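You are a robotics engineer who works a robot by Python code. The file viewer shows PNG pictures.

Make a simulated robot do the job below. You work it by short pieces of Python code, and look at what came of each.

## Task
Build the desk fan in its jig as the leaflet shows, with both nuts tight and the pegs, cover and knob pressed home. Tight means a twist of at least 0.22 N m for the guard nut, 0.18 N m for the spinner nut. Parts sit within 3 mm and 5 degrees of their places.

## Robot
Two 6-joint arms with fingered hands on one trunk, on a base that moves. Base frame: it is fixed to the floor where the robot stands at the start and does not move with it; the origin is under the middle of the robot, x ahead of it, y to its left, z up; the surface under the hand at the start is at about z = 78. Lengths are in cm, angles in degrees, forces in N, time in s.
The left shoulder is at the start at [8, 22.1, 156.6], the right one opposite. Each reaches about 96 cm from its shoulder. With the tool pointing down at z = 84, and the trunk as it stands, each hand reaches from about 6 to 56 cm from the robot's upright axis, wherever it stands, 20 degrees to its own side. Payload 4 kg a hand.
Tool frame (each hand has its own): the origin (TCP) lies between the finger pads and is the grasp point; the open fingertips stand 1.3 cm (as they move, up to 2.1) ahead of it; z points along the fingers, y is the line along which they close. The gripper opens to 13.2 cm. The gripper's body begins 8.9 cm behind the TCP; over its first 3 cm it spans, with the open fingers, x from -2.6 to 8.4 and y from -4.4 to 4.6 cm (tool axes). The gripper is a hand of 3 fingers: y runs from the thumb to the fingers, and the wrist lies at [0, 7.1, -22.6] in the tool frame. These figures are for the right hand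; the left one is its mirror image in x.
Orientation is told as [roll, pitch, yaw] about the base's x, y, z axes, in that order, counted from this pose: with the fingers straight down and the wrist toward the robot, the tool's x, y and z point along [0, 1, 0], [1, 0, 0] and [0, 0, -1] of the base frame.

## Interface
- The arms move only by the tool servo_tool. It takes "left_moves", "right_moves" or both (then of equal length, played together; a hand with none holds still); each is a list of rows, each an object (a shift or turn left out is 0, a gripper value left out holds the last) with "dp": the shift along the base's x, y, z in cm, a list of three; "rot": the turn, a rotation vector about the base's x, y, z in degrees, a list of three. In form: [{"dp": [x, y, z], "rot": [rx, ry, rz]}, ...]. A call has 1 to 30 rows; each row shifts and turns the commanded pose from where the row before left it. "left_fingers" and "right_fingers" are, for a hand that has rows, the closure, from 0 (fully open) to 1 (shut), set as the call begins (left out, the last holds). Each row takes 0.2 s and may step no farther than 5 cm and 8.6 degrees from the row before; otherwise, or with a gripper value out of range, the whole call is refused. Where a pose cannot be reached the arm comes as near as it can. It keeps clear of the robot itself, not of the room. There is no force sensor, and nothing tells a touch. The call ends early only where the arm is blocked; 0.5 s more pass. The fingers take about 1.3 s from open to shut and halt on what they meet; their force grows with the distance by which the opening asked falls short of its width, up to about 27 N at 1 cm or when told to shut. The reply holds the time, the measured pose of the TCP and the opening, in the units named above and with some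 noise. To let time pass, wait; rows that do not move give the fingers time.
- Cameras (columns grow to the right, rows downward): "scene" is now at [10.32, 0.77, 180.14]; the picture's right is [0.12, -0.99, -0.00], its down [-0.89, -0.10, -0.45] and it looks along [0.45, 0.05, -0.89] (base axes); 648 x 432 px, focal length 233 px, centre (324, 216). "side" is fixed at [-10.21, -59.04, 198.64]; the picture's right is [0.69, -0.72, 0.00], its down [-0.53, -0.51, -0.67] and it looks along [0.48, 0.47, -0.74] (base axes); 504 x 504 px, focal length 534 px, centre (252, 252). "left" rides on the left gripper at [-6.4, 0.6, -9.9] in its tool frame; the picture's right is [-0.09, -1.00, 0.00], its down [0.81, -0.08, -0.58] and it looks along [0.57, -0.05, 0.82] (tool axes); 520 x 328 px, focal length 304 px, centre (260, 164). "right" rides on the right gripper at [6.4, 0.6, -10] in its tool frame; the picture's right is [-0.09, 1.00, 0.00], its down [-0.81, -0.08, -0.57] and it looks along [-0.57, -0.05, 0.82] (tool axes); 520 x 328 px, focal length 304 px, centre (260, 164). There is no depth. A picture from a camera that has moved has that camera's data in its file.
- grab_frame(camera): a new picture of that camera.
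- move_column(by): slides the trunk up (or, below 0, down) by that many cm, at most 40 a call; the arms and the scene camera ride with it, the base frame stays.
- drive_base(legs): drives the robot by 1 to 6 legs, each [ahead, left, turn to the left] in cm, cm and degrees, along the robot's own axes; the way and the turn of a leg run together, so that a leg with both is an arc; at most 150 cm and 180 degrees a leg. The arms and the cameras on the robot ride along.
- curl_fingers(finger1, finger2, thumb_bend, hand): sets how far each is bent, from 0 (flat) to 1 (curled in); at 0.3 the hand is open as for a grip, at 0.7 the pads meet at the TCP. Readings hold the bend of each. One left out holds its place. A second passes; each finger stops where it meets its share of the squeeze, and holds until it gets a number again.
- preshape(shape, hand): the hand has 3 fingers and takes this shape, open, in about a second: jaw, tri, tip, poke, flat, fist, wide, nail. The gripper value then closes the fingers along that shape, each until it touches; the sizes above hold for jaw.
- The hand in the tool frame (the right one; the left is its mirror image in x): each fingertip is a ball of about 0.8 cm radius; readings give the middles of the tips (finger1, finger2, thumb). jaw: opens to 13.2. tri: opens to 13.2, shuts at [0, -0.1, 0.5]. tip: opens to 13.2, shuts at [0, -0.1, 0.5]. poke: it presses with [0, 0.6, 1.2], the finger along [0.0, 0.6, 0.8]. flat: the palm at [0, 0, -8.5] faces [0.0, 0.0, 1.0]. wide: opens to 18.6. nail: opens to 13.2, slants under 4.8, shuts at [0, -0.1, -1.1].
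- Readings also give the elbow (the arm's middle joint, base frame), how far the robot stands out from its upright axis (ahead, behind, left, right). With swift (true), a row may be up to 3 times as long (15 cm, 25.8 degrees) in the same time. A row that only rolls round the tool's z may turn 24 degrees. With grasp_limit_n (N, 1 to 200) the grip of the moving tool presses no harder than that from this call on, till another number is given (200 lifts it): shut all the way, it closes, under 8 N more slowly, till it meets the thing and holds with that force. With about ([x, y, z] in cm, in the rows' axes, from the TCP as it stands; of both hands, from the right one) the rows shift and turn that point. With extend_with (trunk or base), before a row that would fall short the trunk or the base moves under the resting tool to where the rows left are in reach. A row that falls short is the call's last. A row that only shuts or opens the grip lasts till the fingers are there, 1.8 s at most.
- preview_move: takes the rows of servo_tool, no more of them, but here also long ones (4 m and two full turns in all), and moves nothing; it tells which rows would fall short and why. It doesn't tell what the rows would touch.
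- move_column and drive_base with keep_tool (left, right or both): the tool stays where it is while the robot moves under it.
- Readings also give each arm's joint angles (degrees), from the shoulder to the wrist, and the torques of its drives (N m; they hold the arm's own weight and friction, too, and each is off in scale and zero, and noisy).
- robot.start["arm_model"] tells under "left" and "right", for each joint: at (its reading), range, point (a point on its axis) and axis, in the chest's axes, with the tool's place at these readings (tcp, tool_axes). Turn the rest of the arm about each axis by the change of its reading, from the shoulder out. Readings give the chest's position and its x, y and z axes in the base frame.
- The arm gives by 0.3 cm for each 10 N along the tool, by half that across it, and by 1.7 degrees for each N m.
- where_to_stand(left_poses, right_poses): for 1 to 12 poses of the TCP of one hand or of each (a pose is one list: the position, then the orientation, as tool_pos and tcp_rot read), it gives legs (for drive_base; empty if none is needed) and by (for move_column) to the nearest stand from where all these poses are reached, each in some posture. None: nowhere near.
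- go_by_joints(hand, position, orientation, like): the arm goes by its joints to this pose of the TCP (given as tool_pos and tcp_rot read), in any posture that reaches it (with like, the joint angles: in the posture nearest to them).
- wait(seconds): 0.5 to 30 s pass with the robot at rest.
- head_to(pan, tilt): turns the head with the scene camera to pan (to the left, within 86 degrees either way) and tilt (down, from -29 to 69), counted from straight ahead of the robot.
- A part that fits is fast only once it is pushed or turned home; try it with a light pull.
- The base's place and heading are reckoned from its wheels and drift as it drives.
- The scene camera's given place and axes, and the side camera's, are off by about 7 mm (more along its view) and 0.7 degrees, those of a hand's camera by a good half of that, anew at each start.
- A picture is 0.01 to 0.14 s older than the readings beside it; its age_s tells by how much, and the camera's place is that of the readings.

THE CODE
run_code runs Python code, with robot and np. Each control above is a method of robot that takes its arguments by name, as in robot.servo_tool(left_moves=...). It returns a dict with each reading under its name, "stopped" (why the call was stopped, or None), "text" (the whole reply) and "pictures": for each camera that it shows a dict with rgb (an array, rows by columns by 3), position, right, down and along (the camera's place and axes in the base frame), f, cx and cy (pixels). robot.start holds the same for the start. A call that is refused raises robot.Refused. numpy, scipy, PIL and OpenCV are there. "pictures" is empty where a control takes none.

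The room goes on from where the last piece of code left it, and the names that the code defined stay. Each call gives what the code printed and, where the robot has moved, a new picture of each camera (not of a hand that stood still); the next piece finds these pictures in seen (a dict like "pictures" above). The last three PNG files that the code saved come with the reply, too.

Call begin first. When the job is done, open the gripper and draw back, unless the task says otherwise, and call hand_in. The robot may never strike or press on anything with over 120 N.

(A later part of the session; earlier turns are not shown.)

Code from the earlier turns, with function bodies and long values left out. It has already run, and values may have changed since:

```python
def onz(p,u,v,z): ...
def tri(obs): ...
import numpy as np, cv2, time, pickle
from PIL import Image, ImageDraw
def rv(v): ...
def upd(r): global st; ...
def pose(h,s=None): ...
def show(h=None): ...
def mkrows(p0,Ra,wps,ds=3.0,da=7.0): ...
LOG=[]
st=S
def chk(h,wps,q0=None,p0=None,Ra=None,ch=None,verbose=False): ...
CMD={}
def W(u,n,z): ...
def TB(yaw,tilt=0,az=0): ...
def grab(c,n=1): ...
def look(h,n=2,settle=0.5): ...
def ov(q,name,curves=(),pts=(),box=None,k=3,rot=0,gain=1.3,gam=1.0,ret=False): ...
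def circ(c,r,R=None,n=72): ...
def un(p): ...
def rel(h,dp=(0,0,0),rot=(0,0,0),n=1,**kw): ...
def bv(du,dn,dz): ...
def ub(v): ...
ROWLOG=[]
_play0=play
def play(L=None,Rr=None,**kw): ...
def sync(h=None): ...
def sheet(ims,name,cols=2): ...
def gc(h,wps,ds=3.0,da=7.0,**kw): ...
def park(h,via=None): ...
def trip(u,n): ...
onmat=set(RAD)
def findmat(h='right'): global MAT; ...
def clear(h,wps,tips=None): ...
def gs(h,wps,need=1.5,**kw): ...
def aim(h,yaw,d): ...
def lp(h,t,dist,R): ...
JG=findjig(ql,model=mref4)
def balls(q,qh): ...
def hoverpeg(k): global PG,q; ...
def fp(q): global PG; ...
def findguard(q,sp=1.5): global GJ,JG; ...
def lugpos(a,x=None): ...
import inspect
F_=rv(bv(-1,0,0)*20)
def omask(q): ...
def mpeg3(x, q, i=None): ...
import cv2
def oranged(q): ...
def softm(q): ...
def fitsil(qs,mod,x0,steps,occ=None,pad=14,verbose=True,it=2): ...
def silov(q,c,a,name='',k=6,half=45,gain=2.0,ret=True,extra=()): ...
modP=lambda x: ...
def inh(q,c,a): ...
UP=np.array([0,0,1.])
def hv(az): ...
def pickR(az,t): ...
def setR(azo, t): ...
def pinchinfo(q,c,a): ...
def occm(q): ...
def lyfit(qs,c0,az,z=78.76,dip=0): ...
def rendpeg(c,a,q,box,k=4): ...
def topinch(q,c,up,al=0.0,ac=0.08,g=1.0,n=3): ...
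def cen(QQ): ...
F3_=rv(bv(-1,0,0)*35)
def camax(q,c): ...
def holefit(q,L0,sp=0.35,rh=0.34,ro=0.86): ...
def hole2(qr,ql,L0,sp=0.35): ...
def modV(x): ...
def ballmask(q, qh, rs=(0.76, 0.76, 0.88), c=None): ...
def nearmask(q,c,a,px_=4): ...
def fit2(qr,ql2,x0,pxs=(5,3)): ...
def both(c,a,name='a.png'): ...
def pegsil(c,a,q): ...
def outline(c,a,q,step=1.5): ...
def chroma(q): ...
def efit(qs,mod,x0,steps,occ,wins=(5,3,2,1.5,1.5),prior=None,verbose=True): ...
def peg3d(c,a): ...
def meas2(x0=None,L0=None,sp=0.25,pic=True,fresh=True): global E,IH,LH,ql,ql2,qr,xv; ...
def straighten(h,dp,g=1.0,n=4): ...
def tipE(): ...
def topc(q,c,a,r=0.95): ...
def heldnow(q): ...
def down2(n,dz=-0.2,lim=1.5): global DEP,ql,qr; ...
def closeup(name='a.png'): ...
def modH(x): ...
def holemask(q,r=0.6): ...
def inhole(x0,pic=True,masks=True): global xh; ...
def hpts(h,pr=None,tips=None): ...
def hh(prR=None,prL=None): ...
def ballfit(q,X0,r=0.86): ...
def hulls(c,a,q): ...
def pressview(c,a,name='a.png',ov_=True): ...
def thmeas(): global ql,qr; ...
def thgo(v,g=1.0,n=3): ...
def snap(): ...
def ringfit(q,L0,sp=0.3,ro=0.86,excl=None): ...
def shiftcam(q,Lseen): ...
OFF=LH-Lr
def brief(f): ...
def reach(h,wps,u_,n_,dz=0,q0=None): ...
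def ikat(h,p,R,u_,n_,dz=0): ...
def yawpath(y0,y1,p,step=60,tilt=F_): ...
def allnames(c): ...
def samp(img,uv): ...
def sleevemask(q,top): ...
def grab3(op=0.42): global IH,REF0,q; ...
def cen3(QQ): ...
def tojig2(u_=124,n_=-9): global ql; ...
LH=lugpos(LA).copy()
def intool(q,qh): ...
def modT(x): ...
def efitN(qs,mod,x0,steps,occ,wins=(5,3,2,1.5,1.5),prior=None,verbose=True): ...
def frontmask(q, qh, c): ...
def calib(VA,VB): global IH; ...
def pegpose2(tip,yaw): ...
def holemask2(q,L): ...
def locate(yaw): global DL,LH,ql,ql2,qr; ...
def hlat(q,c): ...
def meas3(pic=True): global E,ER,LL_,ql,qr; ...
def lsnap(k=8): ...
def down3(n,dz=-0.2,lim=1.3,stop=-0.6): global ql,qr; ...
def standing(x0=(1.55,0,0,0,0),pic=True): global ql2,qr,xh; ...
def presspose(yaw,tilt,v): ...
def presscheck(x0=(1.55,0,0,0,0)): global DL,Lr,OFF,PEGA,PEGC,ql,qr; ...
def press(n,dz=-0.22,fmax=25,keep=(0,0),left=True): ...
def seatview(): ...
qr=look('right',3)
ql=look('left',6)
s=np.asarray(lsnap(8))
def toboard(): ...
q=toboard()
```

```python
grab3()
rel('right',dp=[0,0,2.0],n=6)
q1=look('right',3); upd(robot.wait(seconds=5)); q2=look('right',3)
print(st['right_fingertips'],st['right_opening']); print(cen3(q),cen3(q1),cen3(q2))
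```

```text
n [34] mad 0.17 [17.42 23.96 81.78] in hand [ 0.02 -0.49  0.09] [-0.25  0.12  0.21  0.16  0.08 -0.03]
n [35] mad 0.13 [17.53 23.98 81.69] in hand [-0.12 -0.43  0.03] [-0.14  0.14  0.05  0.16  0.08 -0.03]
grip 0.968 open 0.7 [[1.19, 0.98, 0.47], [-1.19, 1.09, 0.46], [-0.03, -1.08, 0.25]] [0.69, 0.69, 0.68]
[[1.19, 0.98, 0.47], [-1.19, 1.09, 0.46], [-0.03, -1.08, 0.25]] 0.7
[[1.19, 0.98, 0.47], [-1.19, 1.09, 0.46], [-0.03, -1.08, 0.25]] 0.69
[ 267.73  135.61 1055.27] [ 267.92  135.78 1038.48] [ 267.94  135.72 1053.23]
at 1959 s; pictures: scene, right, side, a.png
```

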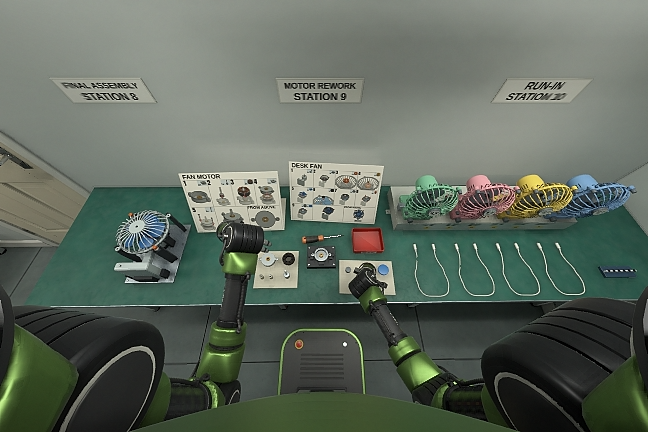

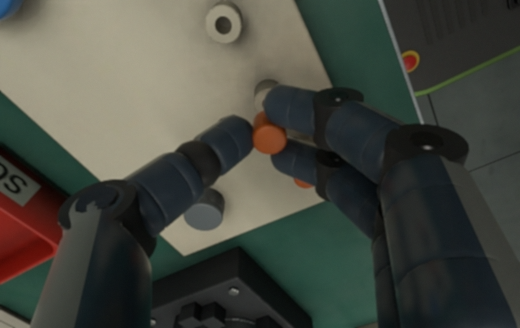

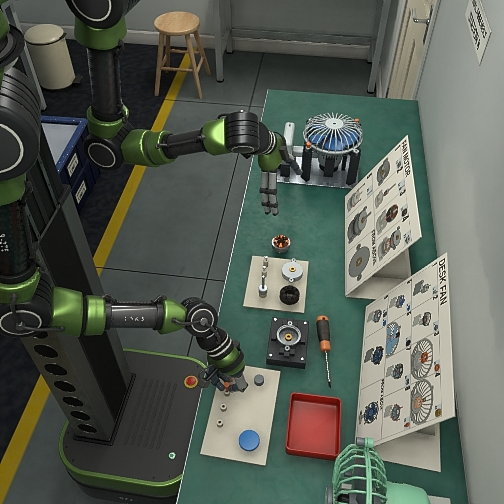

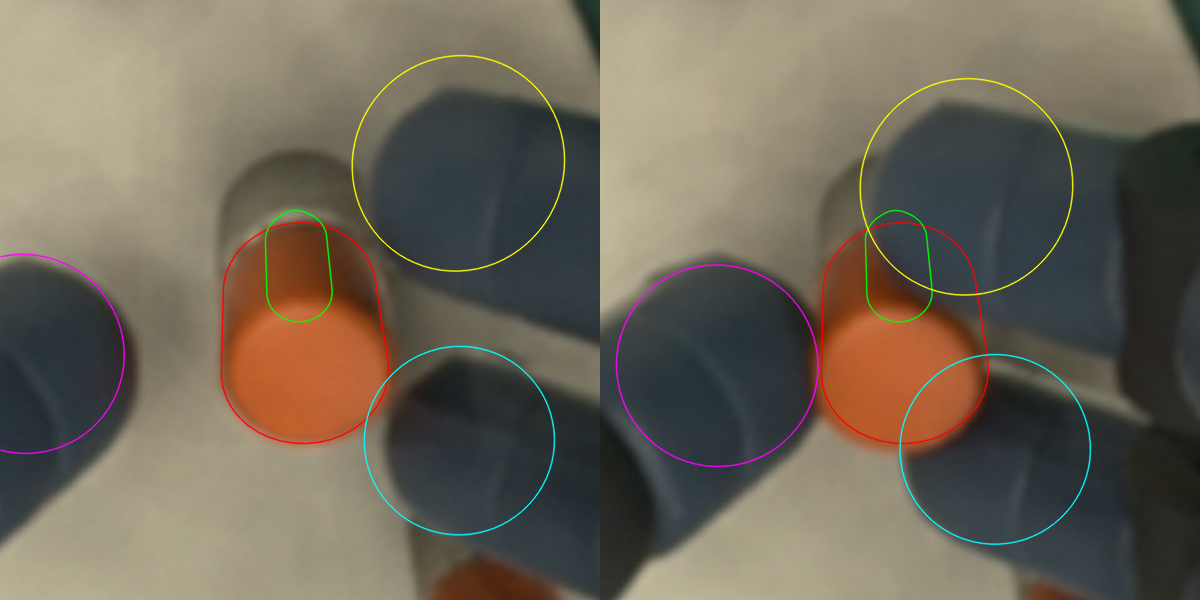

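```python
onmat.discard('peg3')
p,R=CMD['right']
park('right',[(p+[0,0,12],R)])
def tojig2(u_=124,n_=-9):
    global ql
    trip(u_,n_)
    R=aim('left',-140,bv(-0.9,0.55,-1.05))
    w=[(lp('left',np.r_[JG[:2],93],34,R),R)]
    print(chk('left',w),clear('left',w),hh(None,w[0]))
    assert hh(None,w[0])>2.5
    gc('left',w)
    ql=look('left',3); findguard(ql)
    ov(ql,'a.png',curves=[circ(lugpos(a),0.86) for a in (45,135,225,315)],k=2,gain=1.3)
    print([un(lugpos(a)) for a in (45,135,225,315)])
tojig2(126,-10)
print(cen3(look('right',2)))
LA=315; LH=lugpos(LA).copy(); YAW=65
RLv=aim('left',-155,hv(172)*np.cos(0.45)-UP*np.sin(0.45)); pl=lp('left',LH+[0,0,0.5],25.5,RLv)
wl=[(pl+[0,0,8],RLv),(pl,RLv)]
Rr_=TB(YAW); pr=LH+[0,0,2.8]-Rr_@np.array([-0.15,0.42,0]); pr4=LH+[0,0,5.5]+hv(LA)*1.5
print(chk('left',wl),clear('left',wl),un(pl),hh((pr,Rr_),(pl,RLv)),hh((pr4,Rr_),(pl,RLv)))
wr=[(pr4+[0,0,6],TB(150)),(pr4,TB(170)),(pr4,TB(90)),(pr+[0,0,3],Rr_),(pr,Rr_)]
print([np.round(chk('right',wr[:k+1])[:2],1).tolist() for k in range(5)],clear('right',wr[:2]))
```

```text
base u,n [126.39  -9.49] -54.7
(np.float64(0.0), np.float64(19.8), array([ -38.,    4.,    0.,  109.,  -29.,  -93., -110.])) 11.9 4.8
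n [837] mad 0.24 guard [109.01  42.68  91.95] -7.6805679183093805
[array([116.88,  50.28,  92.2 ]), array([116.61,  34.8 ,  92.2 ]), array([101.13,  35.07,  92.2 ]), array([101.4 ,  50.55,  92.2 ])]
[268.19 136.76 914.78]
(np.float64(0.0), np.float64(27.2), array([ -27.,   21.,    0.,   65.,   -1.,  -47., -128.])) 0.7 [113.78  48.75  98.31] 5.0 5.2
[[0.0, 23.9], [0.0, 3.7], [0.0, 3.7], [0.0, 3.7], [0.0, 3.7]] -0.8
at 1971 s; pictures: scene, right, left, side, a.png
```

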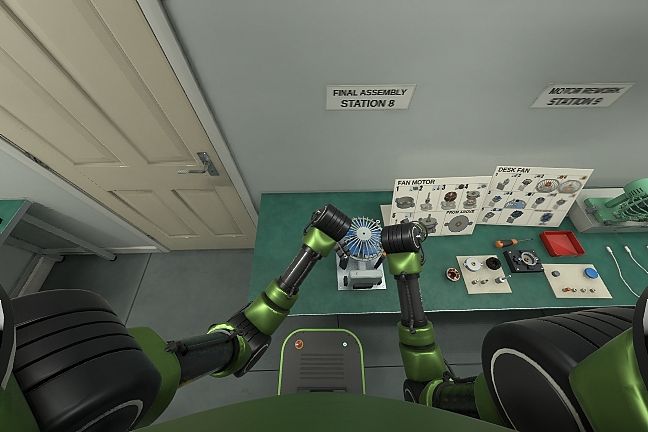

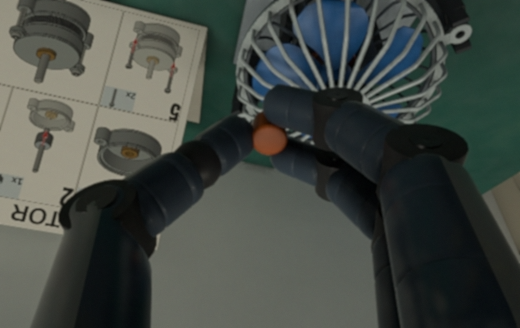

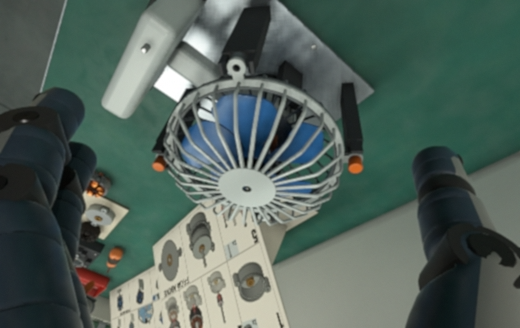

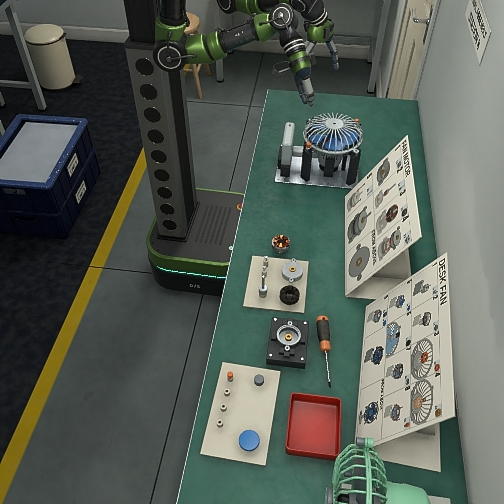

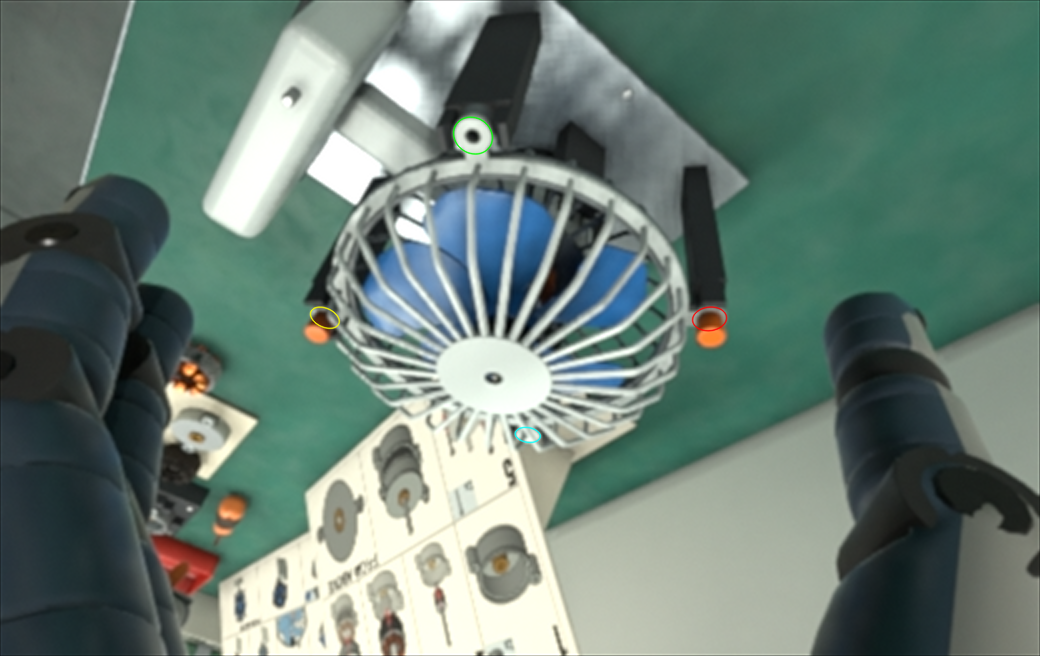

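```python
def lugaz(az): return lugpos((90-az)%360).copy()
LA=315; LH=lugaz(LA); YAW=65; print(un(LH))
RLv=aim('left',-155,hv(172)*np.cos(0.45)-UP*np.sin(0.45)); pl=lp('left',LH+[0,0,0.5],25.5,RLv)
wl=[(pl+[0,0,8],RLv),(pl,RLv)]
Rr_=TB(YAW); pr=LH+[0,0,2.8]-Rr_@np.array([-0.15,0.42,0]); pr4=LH+[0,0,5.5]+hv(LA)*1.5
print(chk('left',wl),clear('left',wl),un(pl),hh((pr,Rr_),(pl,RLv)),hh((pr4,Rr_),(pl,RLv)))
wr=[(pr4+[0,0,6],TB(150)),(pr4,TB(170)),(pr4,TB(100)),(pr+[0,0,3],Rr_),(pr,Rr_)]
print([np.round(chk('right',wr[:k+1])[:2],1).tolist() for k in range(5)],clear('right',wr[:3]))
```

```text
[116.61  34.8   92.2 ]
(np.float64(0.0), np.float64(27.5), array([ -16.,  -11.,    0.,  105.,    8.,  -55., -142.])) 8.7 [128.99  32.99  98.31] 5.0 5.2
[[0.0, 21.2], [0.0, 21.2], [0.0, 8.0], [2.7, 0.0], [2.7, 0.0]] 0.5
at 1971 s; pictures: none, as the robot has not moved
```

```python
bu,bn=un(np.r_[st['robot x, y, heading'][:2],0])[:2]
for su,sn in ((126,-13),(126,-16),(122,-15),(132,-14)):
    wr=[(pr4+[0,0,6],TB(150)),(pr4,TB(160)),(pr4,TB(100)),(pr+[0,0,3.6],Rr_),(pr,Rr_),(pr-[0,0,1],Rr_)]
    print(su,sn,[np.round(reach('right',wr[:k+1],su,sn)[:2],1).tolist() for k in range(6)],reach('left',wl,su,sn)[:2])
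```

```text
126 -13 [[0.0, 21.9], [0.0, 21.9], [0.0, 10.1], [2.4, 0.0], [2.4, 0.0], [2.4, 0.0]] (np.float64(0.0), np.float64(27.5))
126 -16 [[0.0, 22.5], [0.0, 22.5], [0.0, 12.3], [1.7, 0.0], [1.7, 0.0], [1.7, 0.0]] (np.float64(0.0), np.float64(26.0))
122 -15 [[0.0, 22.1], [0.0, 22.1], [0.0, 9.7], [2.3, 0.0], [2.3, 0.0], [2.3, 0.0]] (np.float64(0.0), np.float64(19.1))
132 -14 [[0.0, 21.9], [0.0, 21.9], [0.0, 14.6], [1.2, 0.0], [1.2, 0.0], [1.2, 0.0]] (np.float64(0.0), np.float64(27.6))
at 1971 s; pictures: none, as the robot has not moved
```

```python
p0,R0_=CMD['right']
for lug,yaw in ((315,-155),(315,205),(135,-115)):
    L=lugaz(lug)
    for (su,sn) in ((bu,bn),(118,-10),(134,-10)):
        off=bv(bu-su,bn-sn,0)
        pm=W(bu-22,24,100)
        w=[(pm,F3_@TB(100)),(pm,F3_@TB(30)),(pm,F3_@TB(-40)),(pm,F_@TB(-100))] if yaw<0 else [(pm,TB(150))]
        w+=[(L+[0,0,9]+off,TB(yaw)),(L+[0,0,2]+off,TB(yaw))]
        print(lug,yaw,round(su),[np.round(chk('right',w[:k+1])[:2],1).tolist() for k in range(len(w))],chk('right',w)[2])
```

```text
315 -155 126 [[0.0, 19.6], [0.0, 17.5], [0.0, 15.8], [0.0, 15.8], [0.0, 0.6], [0.0, 0.6]] [-18.  -9.   0.  99.   6. -50. 170.]
315 -155 118 [[0.0, 19.6], [0.0, 17.5], [0.0, 15.8], [0.0, 15.8], [2.6, 0.0], [2.6, 0.0]] [-26.  -4.   0.  93.   9. -49. 172.]
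315 -155 134 [[0.0, 19.6], [0.0, 17.5], [0.0, 15.8], [0.0, 15.8], [0.0, 15.6], [0.0, 15.6]] [ -4. -10.   0. 100.  17. -53. 153.]
315 205 126 [[0.0, 19.8], [3.1, 0.0], [3.1, 0.0]] [ -25.  -10.    0.   99.   -9.  -48. -172.]
315 205 118 [[0.0, 19.8], [0.5, 0.0], [0.5, 0.0]] [ -31.   -3.    0.   93.   -5.  -50. -172.]
315 205 134 [[0.0, 19.8], [5.8, 0.0], [5.8, 0.0]] [ -17.  -13.    0.  101.  -14.  -45. -172.]
135 -115 126 [[0.0, 19.6], [0.0, 17.5], [0.0, 15.8], [0.0, 15.8], [0.0, 15.8], [0.0, 15.8]] [  9.  21.   0.  62.  40. -75.  97.]
135 -115 118 [[0.0, 19.6], [0.0, 17.5], [0.0, 15.8], [0.0, 15.8], [0.0, 15.8], [0.0, 15.8]] [ -0.  21.   0.  63.  39. -69. 105.]
135 -115 134 [[0.0, 19.6], [0.0, 17.5], [0.0, 15.8], [0.0, 15.8], [0.0, 15.8], [0.0, 15.8]] [ 18.  26.   0.  54.  41. -78.  89.]
at 1971 s; pictures: none, as the robot has not moved
```

```python
gs('left',wl,need=1.5)
gc('right',[(pr4+[0,0,6],TB(150)),(pr4,TB(175))],ds=2,da=5)
VA=(look('right',3),look('left',3))
gc('right',[(pr4,TB(105))],da=4)
VB=(look('right',3),look('left',3))
calib(VA,VB)
LA=135; LH=lugaz(LA); YAW=-115
pr,Rr_=pegpose2(LH+[0,0,0.5],YAW)
for az_,el,dist,yw in ((160,50,27,-155),(163,45,28,-155),(200,30,28,-170)):
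    Rl=aim('left',yw,hv(az_)*np.cos(np.radians(el))-UP*np.sin(np.radians(el))); pl2=lp('left',LH+[0,0,0.5],dist,Rl)
    w=[(pl2+[0,0,4],Rl),(pl2,Rl)]
    print(az_,el,un(pl2),chk('left',w),clear('left',w),hh((pr,Rr_),(pl2,Rl)),hh((pr+[0,0,4],Rr_),(pl2,Rl)))
s=grab('scene',1)
print(un(onz(s,320,193,78.1)),un(onz(s,300,193,78.1)))
```

```text
efit n [39, 64, 42] mad 0.21 px
[-0.19  0.35  0.65  0.05 -0.03  0.04 -0.04 -0.05  0.01]
160 50 [110.86  47.09 104.1 ] (np.float64(0.0), np.float64(34.9), array([ -40.,   31.,    0.,   63.,  -30.,  -74., -113.])) 5.0 4.4 2.6
163 45 [112.62  47.09 103.88] (np.float64(0.0), np.float64(36.3), array([ -37.,   26.,    0.,   70.,  -25.,  -72., -116.])) 5.3 6.6 4.9
200 30 [114.81  55.3  100.48] (np.float64(0.76), np.float64(3.0), array([ -22.,   54.,    0.,   12.,   21.,  -40., -169.])) 4.0 8.4 8.2
[127.26  75.09  78.1 ] [138.16  75.27  78.1 ]
at 1984 s; pictures: scene, right, left, side, a.png
```

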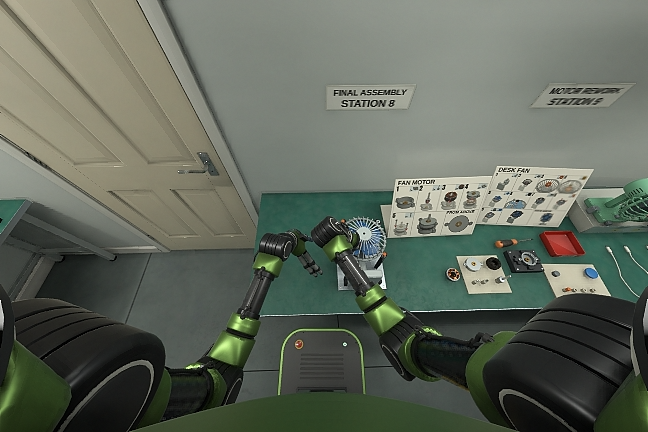

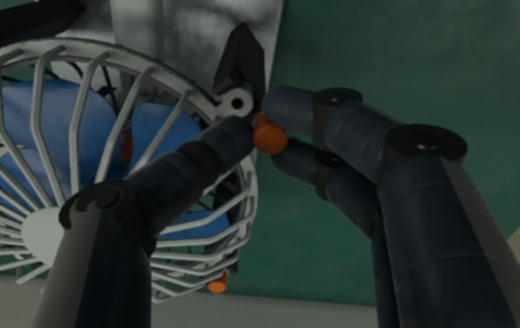

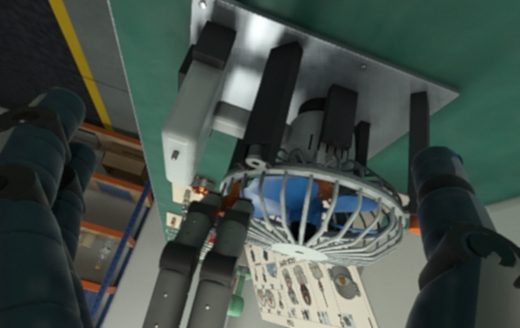

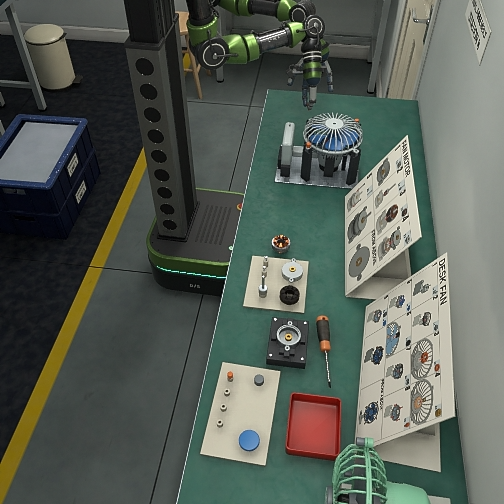

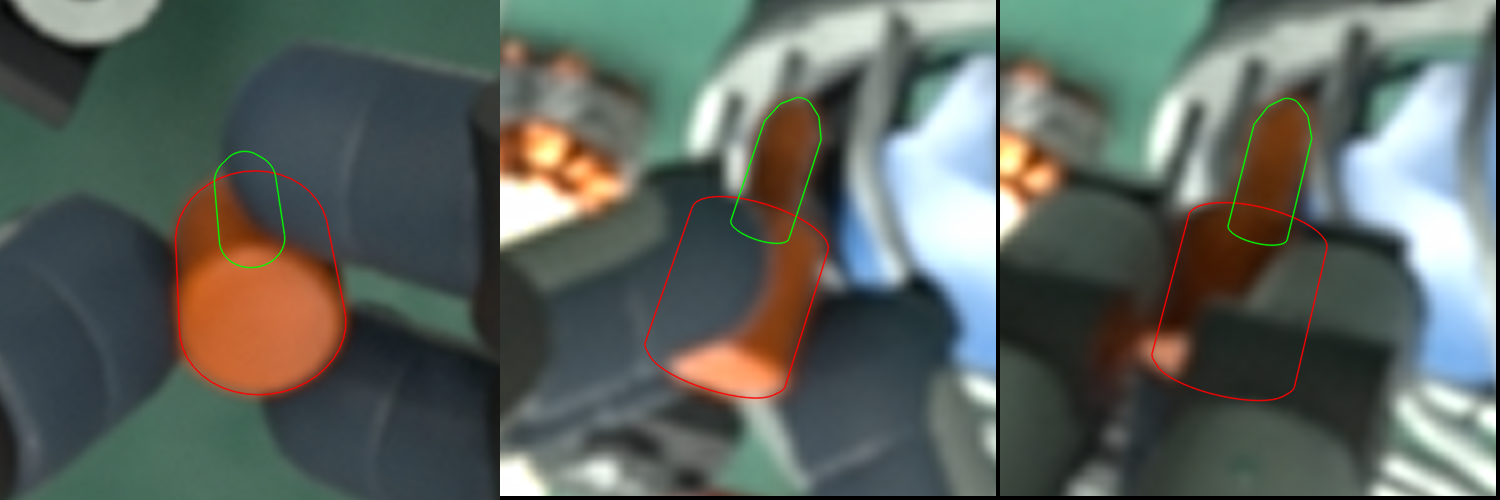

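```python
best=None
for az_,el,dist,yw in ((198,28,28,-140),(195,28,28,-130),(192,30,28,-140),(198,28,28,-120),(190,30,27,-150)):
    Rl=aim('left',yw,hv(az_)*np.cos(np.radians(el))-UP*np.sin(np.radians(el))); pl2=lp('left',LH+[0,0,0.5],dist,Rl)
    w=[(CMD['left'][0]+[0,0,8],CMD['left'][1]),(pl2+[0,0,4],Rl),(pl2,Rl)]
    print(az_,el,yw,un(pl2),chk('left',w),clear('left',w),hh((pr,Rr_),(pl2,Rl)),hh((pr+[0,0,4],Rr_),(pl2,Rl)))
pm=W(96,24,101)
wr=[(CMD['right'][0]+[0,0,3],CMD['right'][1]),(pm,F3_@TB(100)),(pm,F3_@TB(30)),(pm,F3_@TB(-40)),(pm,F_@TB(-100)),(pr+[0,0,7],Rr_)]
print([np.round(chk('right',wr[:k+1])[:2],1).tolist() for k in range(len(wr))],clear('right',wr))
```

```text
198 28 -140 [115.22  54.78 100.04] (np.float64(3.29), np.float64(10.1), array([ -21.,   54.,    0.,   12.,   14.,  -48., -148.])) 5.8 6.8 6.9
195 28 -130 [115.42  54.02 100.07] (np.float64(3.37), np.float64(10.1), array([ -21.,   54.,    0.,   12.,   13.,  -52., -141.])) 5.2 6.3 6.6
192 30 -140 [115.33  53.28 100.53] (np.float64(1.17), np.float64(10.1), array([ -22.,   54.,    0.,   12.,   12.,  -49., -144.])) 5.7 6.9 7.4
198 28 -120 [115.21  54.69 100.12] (np.float64(5.57), np.float64(10.1), array([ -20.,   55.,    0.,   12.,   12.,  -56., -135.])) 4.8 5.3 5.5
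190 30 -150 [114.57  52.7  100.  ] (np.float64(0.0), np.float64(22.0), array([ -23.,   48.,    0.,   24.,   11.,  -50., -147.])) 4.3 7.2 7.7
[[0.0, 7.3], [0.0, 7.3], [0.0, 7.3], [0.0, 7.1], [0.0, 6.2], [0.0, 6.2]] 1.5
at 1984 s; pictures: none, as the robot has not moved
```

```python
gs('right',wr,need=1.2,ds=2,da=6)
upd(robot.move_column(by=-6,keep_tool='both')); upd(robot.wait(seconds=0.5)); sync(); show()
for az_,el,dist,yw in ((198,27,27,-150),(195,28,27,-150),(193,30,27,-150)):
    Rl=aim('left',yw,hv(az_)*np.cos(np.radians(el))-UP*np.sin(np.radians(el))); pl2=lp('left',LH+[0,0,0.5],dist,Rl)
    w=[(CMD['left'][0]+[0,0,6],CMD['left'][1]),(pl2+[0,0,4],Rl),(pl2,Rl)]
    c=chk('left',w); print(az_,el,yw,un(pl2),c,clear('left',w),hh((pr,Rr_),(pl2,Rl)),hh(None,(pl2+[0,0,4],Rl)))
    if c[0]==0 and c[1]>8: break
print(cen3(look('right',2)))
```

```text
left pos [123.76, 49.73, 98.15] rot [29.6, -11.0, 136.6] open 13.09 q [-16.2, -11.8, 0.0, 110.7, 6.8, -60.3, -140.5] tq [0.45, 5.85, 1.06, 8.92, 0.11, 0.67, 0.19]
right pos [95.94, 33.56, 101.37] rot [-7.5, -29.2, -41.4] open 0.78 q [9.9, -16.4, 0.0, 124.0, -10.5, -114.9, -22.6] tq [-0.08, 3.24, -0.06, 8.01, 0.01, -0.07, 0.14]
t 1993.1 base [96.21, 82.45, -54.7] chest [96.24, 82.41, 154.68]
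198 27 -150 [114.49  54.59  99.31] (np.float64(1.42), np.float64(10.1), array([ -21.,   56.,    0.,   12.,   18.,  -49., -156.])) 4.3 7.2 20.1
195 28 -150 [114.57  53.88  99.54] (np.float64(0.36), np.float64(10.1), array([ -22.,   56.,    0.,   12.,   16.,  -49., -154.])) 4.3 7.3 19.3
193 30 -150 [114.44  53.37 100.01] (np.float64(0.0), np.float64(23.9), array([ -22.,   50.,    0.,   27.,   12.,  -57., -148.])) 4.6 7.0 18.6
[268.34 136.75 990.58]
at 1994 s; pictures: scene, right, side
```

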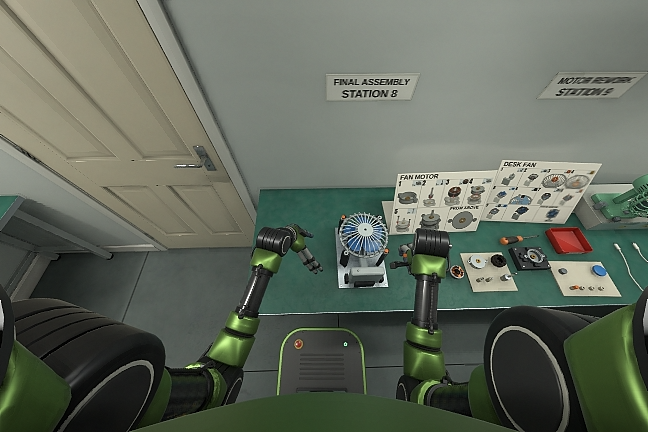

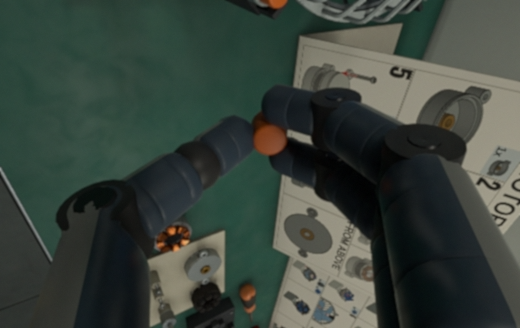

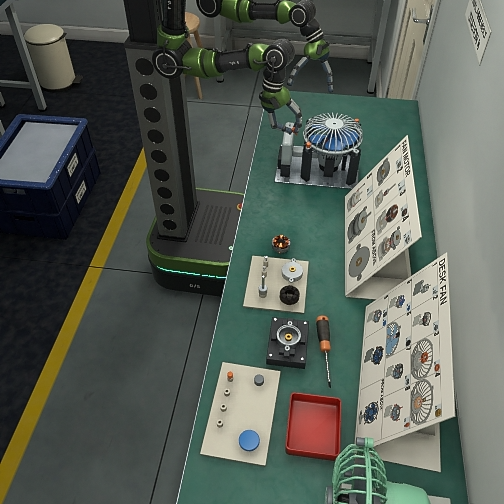

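```python
for l in LOG[-5:]:
    t=l if isinstance(l,str) else (l.get('text','') if isinstance(l,dict) else str(l))
    print([x for x in t.split('\n') if x.startswith(('t:','right_tool_pos','right_tcp_rot','right_joint angles','chest pos','stopped','note')) or 'short' in x or 'limit' in x or 'keep' in x][:8])
brief(play); brief(gc)
```

```text
[]
[]
[]
[]
[]
play : _play0 L, Rr kw call =>r 'left' L 'right' Rr h, rows rows h CMD CMD h p, R rows w, p w get 'dp' (0, 0, 0) call + =>p rv w get 'rot' (0, 0, 0) call call R @ =>R p, R CMD h stor h CMD r get 'stopped' call 'out of reach' r 'text' pose h call CMD h stor ROWLOG append h CMD h pose h call call r retu
gc : chk h, wps call =>c c 0 0.15 RuntimeError 'unreachable ' c call mkrows CMD h wps ds da INTRINSIC_LIST_TO_TUPLE call =>rows h 'left' play () 'L' rows kw call play () 'Rr' rows kw call =>r r 'text' split '\n' call =>l 'reach' l 'block' l print l call r retu
at 1994 s; pictures: none, as the robot has not moved
```

```python
print(type(LOG[-1])); 
for l in LOG[-6:]:
    print(str(l)[:300].replace('\n',' | '))
brief(_play0); brief(upd)
print(ROWLOG[-1])
```

```text
<class 'dict'>
{'stopped': None, 't': 1989.7, 'left_tool_pos': [123.68, 49.69, 98.18], 'left_tcp_rot': [29.6, -10.9, 136.6], 'left_opening': 13.09, 'left_shape': 'jaw', 'left_bend': [0.3, 0.3, 0.3], 'left_fingertips': [[-1.22, 7.45, 0.51], [1.25, 7.46, 0.42], [0.05, -7.52, 0.38]], 'left_joint angles': [-16.2, -11.
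{'stopped': None, 't': 1990.2, 'left_tool_pos': [123.68, 49.69, 98.18], 'left_tcp_rot': [29.6, -10.9, 136.6], 'left_opening': 13.09, 'left_shape': 'jaw', 'left_bend': [0.3, 0.3, 0.3], 'left_fingertips': [[-1.22, 7.45, 0.51], [1.25, 7.46, 0.42], [0.05, -7.52, 0.38]], 'left_joint angles': [-16.1, -11.
{'stopped': None, 't': 1991.3, 'left_tool_pos': [123.69, 49.67, 98.17], 'left_tcp_rot': [29.6, -10.9, 136.6], 'left_opening': 13.09, 'left_shape': 'jaw', 'left_bend': [0.3, 0.3, 0.3], 'left_fingertips': [[-1.22, 7.45, 0.51], [1.25, 7.46, 0.42], [0.05, -7.52, 0.38]], 'left_joint angles': [-16.2, -11.
{'stopped': None, 't': 1992.6, 'left_tool_pos': [123.64, 49.73, 98.23], 'left_tcp_rot': [29.6, -10.9, 136.6], 'left_opening': 13.09, 'left_shape': 'jaw', 'left_bend': [0.3, 0.3, 0.3], 'left_fingertips': [[-1.22, 7.45, 0.51], [1.25, 7.46, 0.42], [0.05, -7.52, 0.38]], 'left_joint angles': [-16.2, -11.
{'stopped': None, 't': 1993.1, 'left_tool_pos': [123.76, 49.73, 98.15], 'left_tcp_rot': [29.6, -11.0, 136.6], 'left_opening': 13.09, 'left_shape': 'jaw', 'left_bend': [0.3, 0.3, 0.3], 'left_fingertips': [[-1.22, 7.45, 0.51], [1.25, 7.46, 0.42], [0.05, -7.52, 0.38]], 'left_joint angles': [-16.2, -11.
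{'stopped': None, 't': 1993.6, 'left_tool_pos': [123.76, 49.73, 98.15], 'left_tcp_rot': [29.6, -11.0, 136.6], 'left_opening': 13.09, 'left_shape': 'jaw', 'left_bend': [0.3, 0.3, 0.3], 'left_fingertips': [[-1.22, 7.45, 0.51], [1.25, 7.46, 0.42], [0.05, -7.52, 0.38]], 'left_joint angles': [-16.2, -11.
play : max len L call len Rr call call =>n 'dp' (0, 0, 0) =>z L L, z n len L call - * + =>L Rr Rr, z n len Rr call - * + =>Rr None =>r range 0 n 30 call =>i dict kw call =>a L L, i i 30 + a 'left_moves' stor Rr Rr, i i 30 + a 'right_moves' stor upd robot servo_tool () a call call =>r r get 'stopped' call r retu r retu
upd : 'left_tool_pos' r r =>>st LOG append r items call k v k, v k ('pictures', 'text') k, v =>v =>k call r get 'stopped' call print 'STOPPED:' r 'stopped' call r retu =>v =>k
('right', (array([112.06,  19.14, 102.38]), array([[ 0.19, -0.98, -0.04],
       [-0.98, -0.2 ,  0.04],
       [-0.05,  0.03, -1.  ]])), (array([ 95.96,  33.6 , 101.4 ]), array([[ 0.71,  0.65,  0.27],
       [ 0.7 , -0.58, -0.42],
       [-0.11,  0.49, -0.87]])))
at 1994 s; pictures: none, as the robot has not moved
```

```python
for l in LOG[-9:]:
    print(l['t'],un(np.array(l['right_tool_pos'])),l['right_tcp_rot'],l['right_joint angles'],l['chest position'][2],l['right_elbow'],{k:v for k,v in l.items() if not k.startswith(('left','right','chest','trunk','robot','stands')) and k not in('t',)})
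```

```text
1982.5 [117.77  33.71  97.73] [-0.1, 0.3, 51.3] [-32.3, 1.6, 0.0, 93.7, -39.9, -104.4, -80.7] 158.33 [87.42, 61.08, 120.96] {'stopped': None, 'head pan, tilt': [0.0, 60.0]}
1983.0 [117.77  33.7   97.73] [0.0, 0.3, 51.3] [-32.3, 1.6, 0.0, 93.7, -39.8, -104.4, -80.7] 158.33 [87.42, 61.08, 120.96] {'stopped': None, 'head pan, tilt': [0.0, 60.0]}
1983.5 [117.77  33.7   97.73] [-0.1, 0.2, 51.4] [-32.3, 1.6, 0.0, 93.7, -39.8, -104.4, -80.7] 158.33 [87.42, 61.08, 120.96] {'stopped': None, 'head pan, tilt': [0.0, 60.0]}
1989.7 [ 95.98  23.88 101.01] [-10.0, -33.8, -36.5] [18.3, -29.1, 0.0, 125.1, -10.1, -96.6, -31.5] 158.18 [78.61, 77.83, 123.72] {'stopped': None, 'head pan, tilt': [0.0, 60.0]}
1990.2 [ 96.03  23.97 100.84] [-9.4, -33.9, -37.5] [18.6, -28.9, 0.0, 124.9, -9.7, -96.9, -31.2] 158.18 [78.43, 77.47, 123.61] {'stopped': None, 'head pan, tilt': [0.0, 60.0]}
1991.3 [ 97.23  29.73 101.4 ] [-7.4, -29.2, -41.8] [9.9, -17.2, 0.0, 118.7, -10.0, -109.1, -21.2] 158.24 [79.73, 70.1, 121.31] {'stopped': None, 'head pan, tilt': [0.0, 60.0]}
1992.6 [ 97.18  29.74 101.4 ] [-7.5, -29.2, -41.4] [9.9, -16.4, 0.0, 124.0, -10.5, -115.0, -22.6] 154.67 [79.6, 69.51, 117.66] {'stopped': None, 'head pan, tilt': [0.0, 60.0]}
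1993.1 [ 97.19  29.75 101.37] [-7.5, -29.2, -41.4] [9.9, -16.4, 0.0, 124.0, -10.5, -114.9, -22.6] 154.68 [79.6, 69.51, 117.66] {'stopped': None, 'head pan, tilt': [0.0, 60.0]}
1993.6 [ 97.19  29.74 101.36] [-7.5, -29.2, -41.4] [9.9, -16.4, 0.0, 124.0, -10.5, -114.9, -22.6] 154.68 [79.6, 69.51, 117.66] {'stopped': None, 'head pan, tilt': [0.0, 60.0]}
at 1994 s; pictures: none, as the robot has not moved
```

```python
def _play0(L=None,Rr=None,**kw):
    L=list(L or []); Rr=list(Rr or []); n=max(len(L),len(Rr)); z={'dp':[0,0,0]}
    if L: L=L+[z]*(n-len(L))
    if Rr: Rr=Rr+[z]*(n-len(Rr))
    r=None
    for i in range(0,n,30):
        a=dict(kw); exp={}
        for h,rows in (('left',L),('right',Rr)):
            if rows:
                a[h+'_moves']=rows[i:i+30]; p,R=pose(h)
                for w in rows[i:i+30]: p=p+np.array(w.get('dp',(0,0,0))); R=rv(np.array(w.get('rot',(0,0,0)),float))@R
                exp[h]=(p,R)
        r=upd(robot.servo_tool(**a))
        if r.get('stopped'): return r
        for h,(p,R) in exp.items():
            p2,R2=pose(h); ang=np.degrees(np.arccos(np.clip((np.trace(R.T@R2)-1)/2,-1,1)))
            if np.linalg.norm(p-p2)>1.6 or ang>4:
                sync(h); raise RuntimeError('fell short by %.1f cm %.1f deg: '%(np.linalg.norm(p-p2),ang)+r['text'][-400:])
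    return r
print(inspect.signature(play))
def preview(h,wps):
    rows=mkrows(*CMD[h],wps,200,200)
    r=robot.preview_move(**{h+'_moves':rows}); print(r['text'][:700]); 
upd(robot.move_column(by=3.6,keep_tool='both')); upd(robot.wait(seconds=0.5)); sync(); show()
pr,Rr_=pegpose2(LH+[0,0,0.5],YAW)
pm=W(94,33,101)
wr=[(pm,F3_@TB(0)),(pm,F3_@TB(-40)),(pm,F_@TB(-90)),(pr+[0,0,7],Rr_)]
print([np.round(chk('right',wr[:k+1])[:2],1).tolist() for k in range(len(wr))],clear('right',wr))
preview('right',wr)
```

```text
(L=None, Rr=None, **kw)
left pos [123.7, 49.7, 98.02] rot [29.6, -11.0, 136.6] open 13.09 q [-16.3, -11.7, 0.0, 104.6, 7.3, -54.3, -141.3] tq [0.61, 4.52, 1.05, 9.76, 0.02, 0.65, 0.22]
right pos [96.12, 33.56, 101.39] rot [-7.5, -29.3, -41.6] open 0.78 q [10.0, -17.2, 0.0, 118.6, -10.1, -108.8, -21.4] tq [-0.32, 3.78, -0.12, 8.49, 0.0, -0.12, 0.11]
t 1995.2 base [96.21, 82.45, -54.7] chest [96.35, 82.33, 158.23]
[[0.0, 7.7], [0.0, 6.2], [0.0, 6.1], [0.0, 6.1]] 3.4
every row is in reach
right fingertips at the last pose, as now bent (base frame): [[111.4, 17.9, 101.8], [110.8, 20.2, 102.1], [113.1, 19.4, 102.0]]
at 1995 s; pictures: scene, side
```

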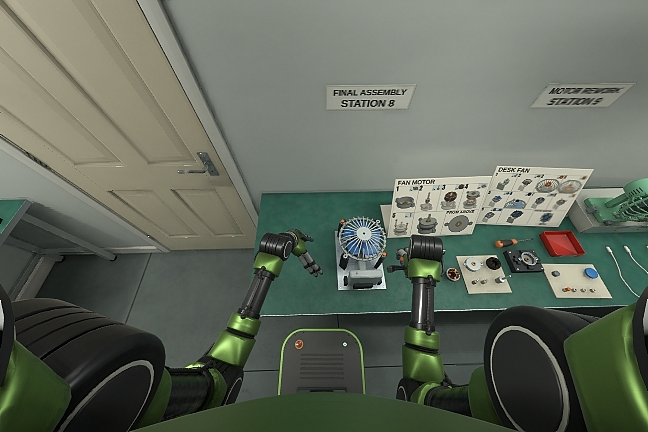

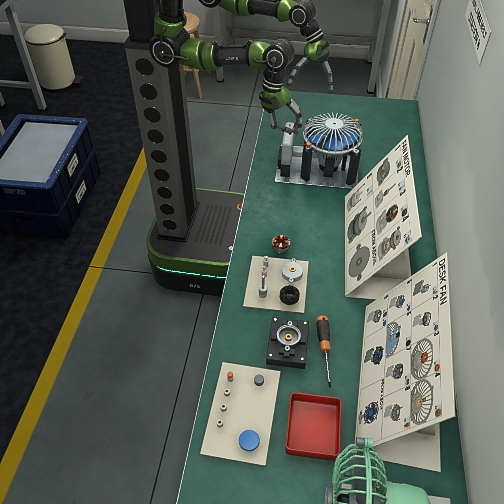

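```python
s=grab('scene',1); sd=grab('side',1)
print(un(tri([(s,395,178),(sd,408,136)])[0]),un(onz(s,392,237,78.1)),un(onz(s,382,205,78.1)))
gs('right',wr,need=1.2,ds=2,da=6)
upd(robot.move_column(by=-8,keep_tool='both')); upd(robot.wait(seconds=0.5)); sync(); show()
for az_,el,dist,yw in ((198,27,27,-150),(195,28,27,-150),(193,30,27,-150)):
    Rl=aim('left',yw,hv(az_)*np.cos(np.radians(el))-UP*np.sin(np.radians(el))); pl2=lp('left',LH+[0,0,0.5],dist,Rl)
    w=[(CMD['left'][0]+[0,0,6],CMD['left'][1]),(pl2+[0,0,4],Rl),(pl2,Rl)]
    c=chk('left',w); print(az_,el,yw,un(pl2),c,clear('left',w),hh((pr,Rr_),(pl2,Rl)),hh(None,(pl2+[0,0,4],Rl)))
    if c[0]==0 and c[1]>8: break
preview('left',w)
print(cen3(look('right',2)))
```

```text
[ 94.36  67.98 102.58] [92.22 48.17 78.1 ] [94.5  66.78 78.1 ]
left pos [123.53, 49.59, 98.03] rot [29.6, -10.9, 136.5] open 13.09 q [-16.3, -11.3, 0.0, 117.7, 6.3, -67.7, -139.5] tq [0.42, 5.55, 1.31, 8.97, 0.04, 0.64, 0.15]
right pos [112.03, 19.16, 102.49] rot [-2.9, -1.7, -168.4] open 0.49 q [9.0, 22.9, 0.0, 86.8, 38.1, -98.6, 115.6] tq [-0.16, 15.74, 0.13, 8.11, 0.55, 0.08, 0.13]
t 2004.0 base [96.21, 82.45, -54.7] chest [96.38, 82.22, 150.37]
198 27 -150 [114.49  54.59  99.31] (np.float64(0.12), np.float64(10.1), array([ -21.,   60.,    0.,   12.,   18.,  -55., -155.])) 4.3 7.2 7.1
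195 28 -150 [114.57  53.88  99.54] (np.float64(0.0), np.float64(22.4), array([ -22.,   48.,    0.,   36.,   14.,  -65., -149.])) 4.3 7.3 7.4
every row is in reach
left fingertips at the last pose, as now bent (base frame): [[121.1, 30.8, 102.3], [119.6, 29.1, 103.2], [127.8, 19.1, 95.7]]
[269.   135.28 991.02]
at 2005 s; pictures: scene, right, side
```

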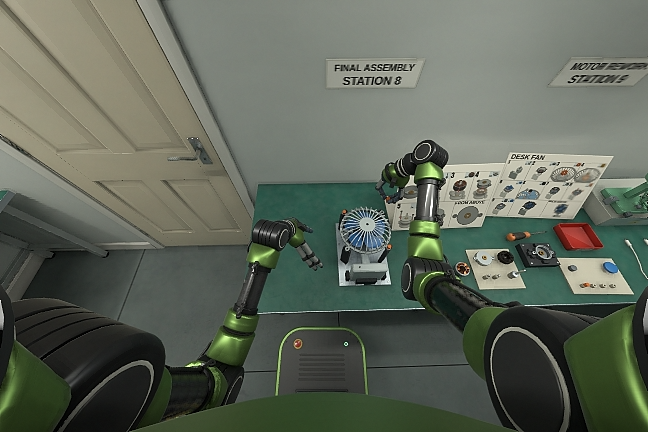

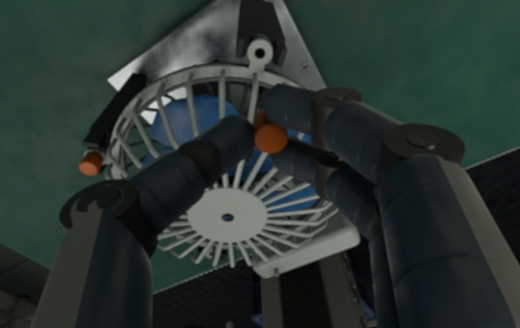

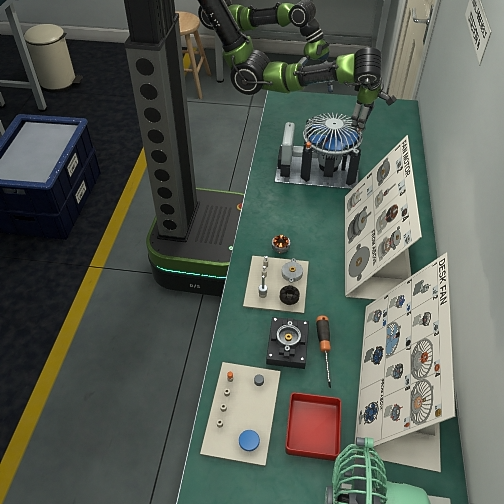

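```python
gs('left',w,need=1.5)
locate(YAW)
meas3()
```

```text
hole [101.38  50.57  92.31] scores 0.60 0.24 miss 0.12
right [ 0.02 -0.1   0.48] 0.05 left lat -0.13 [-0.26  0.96  0.  ] 0.27 => tip-hole [ 0.03 -0.12  0.43] res [0. 0. 0. 0.] lean 0.2
at 2015 s; pictures: scene, right, left, side, b.png, a.png
```

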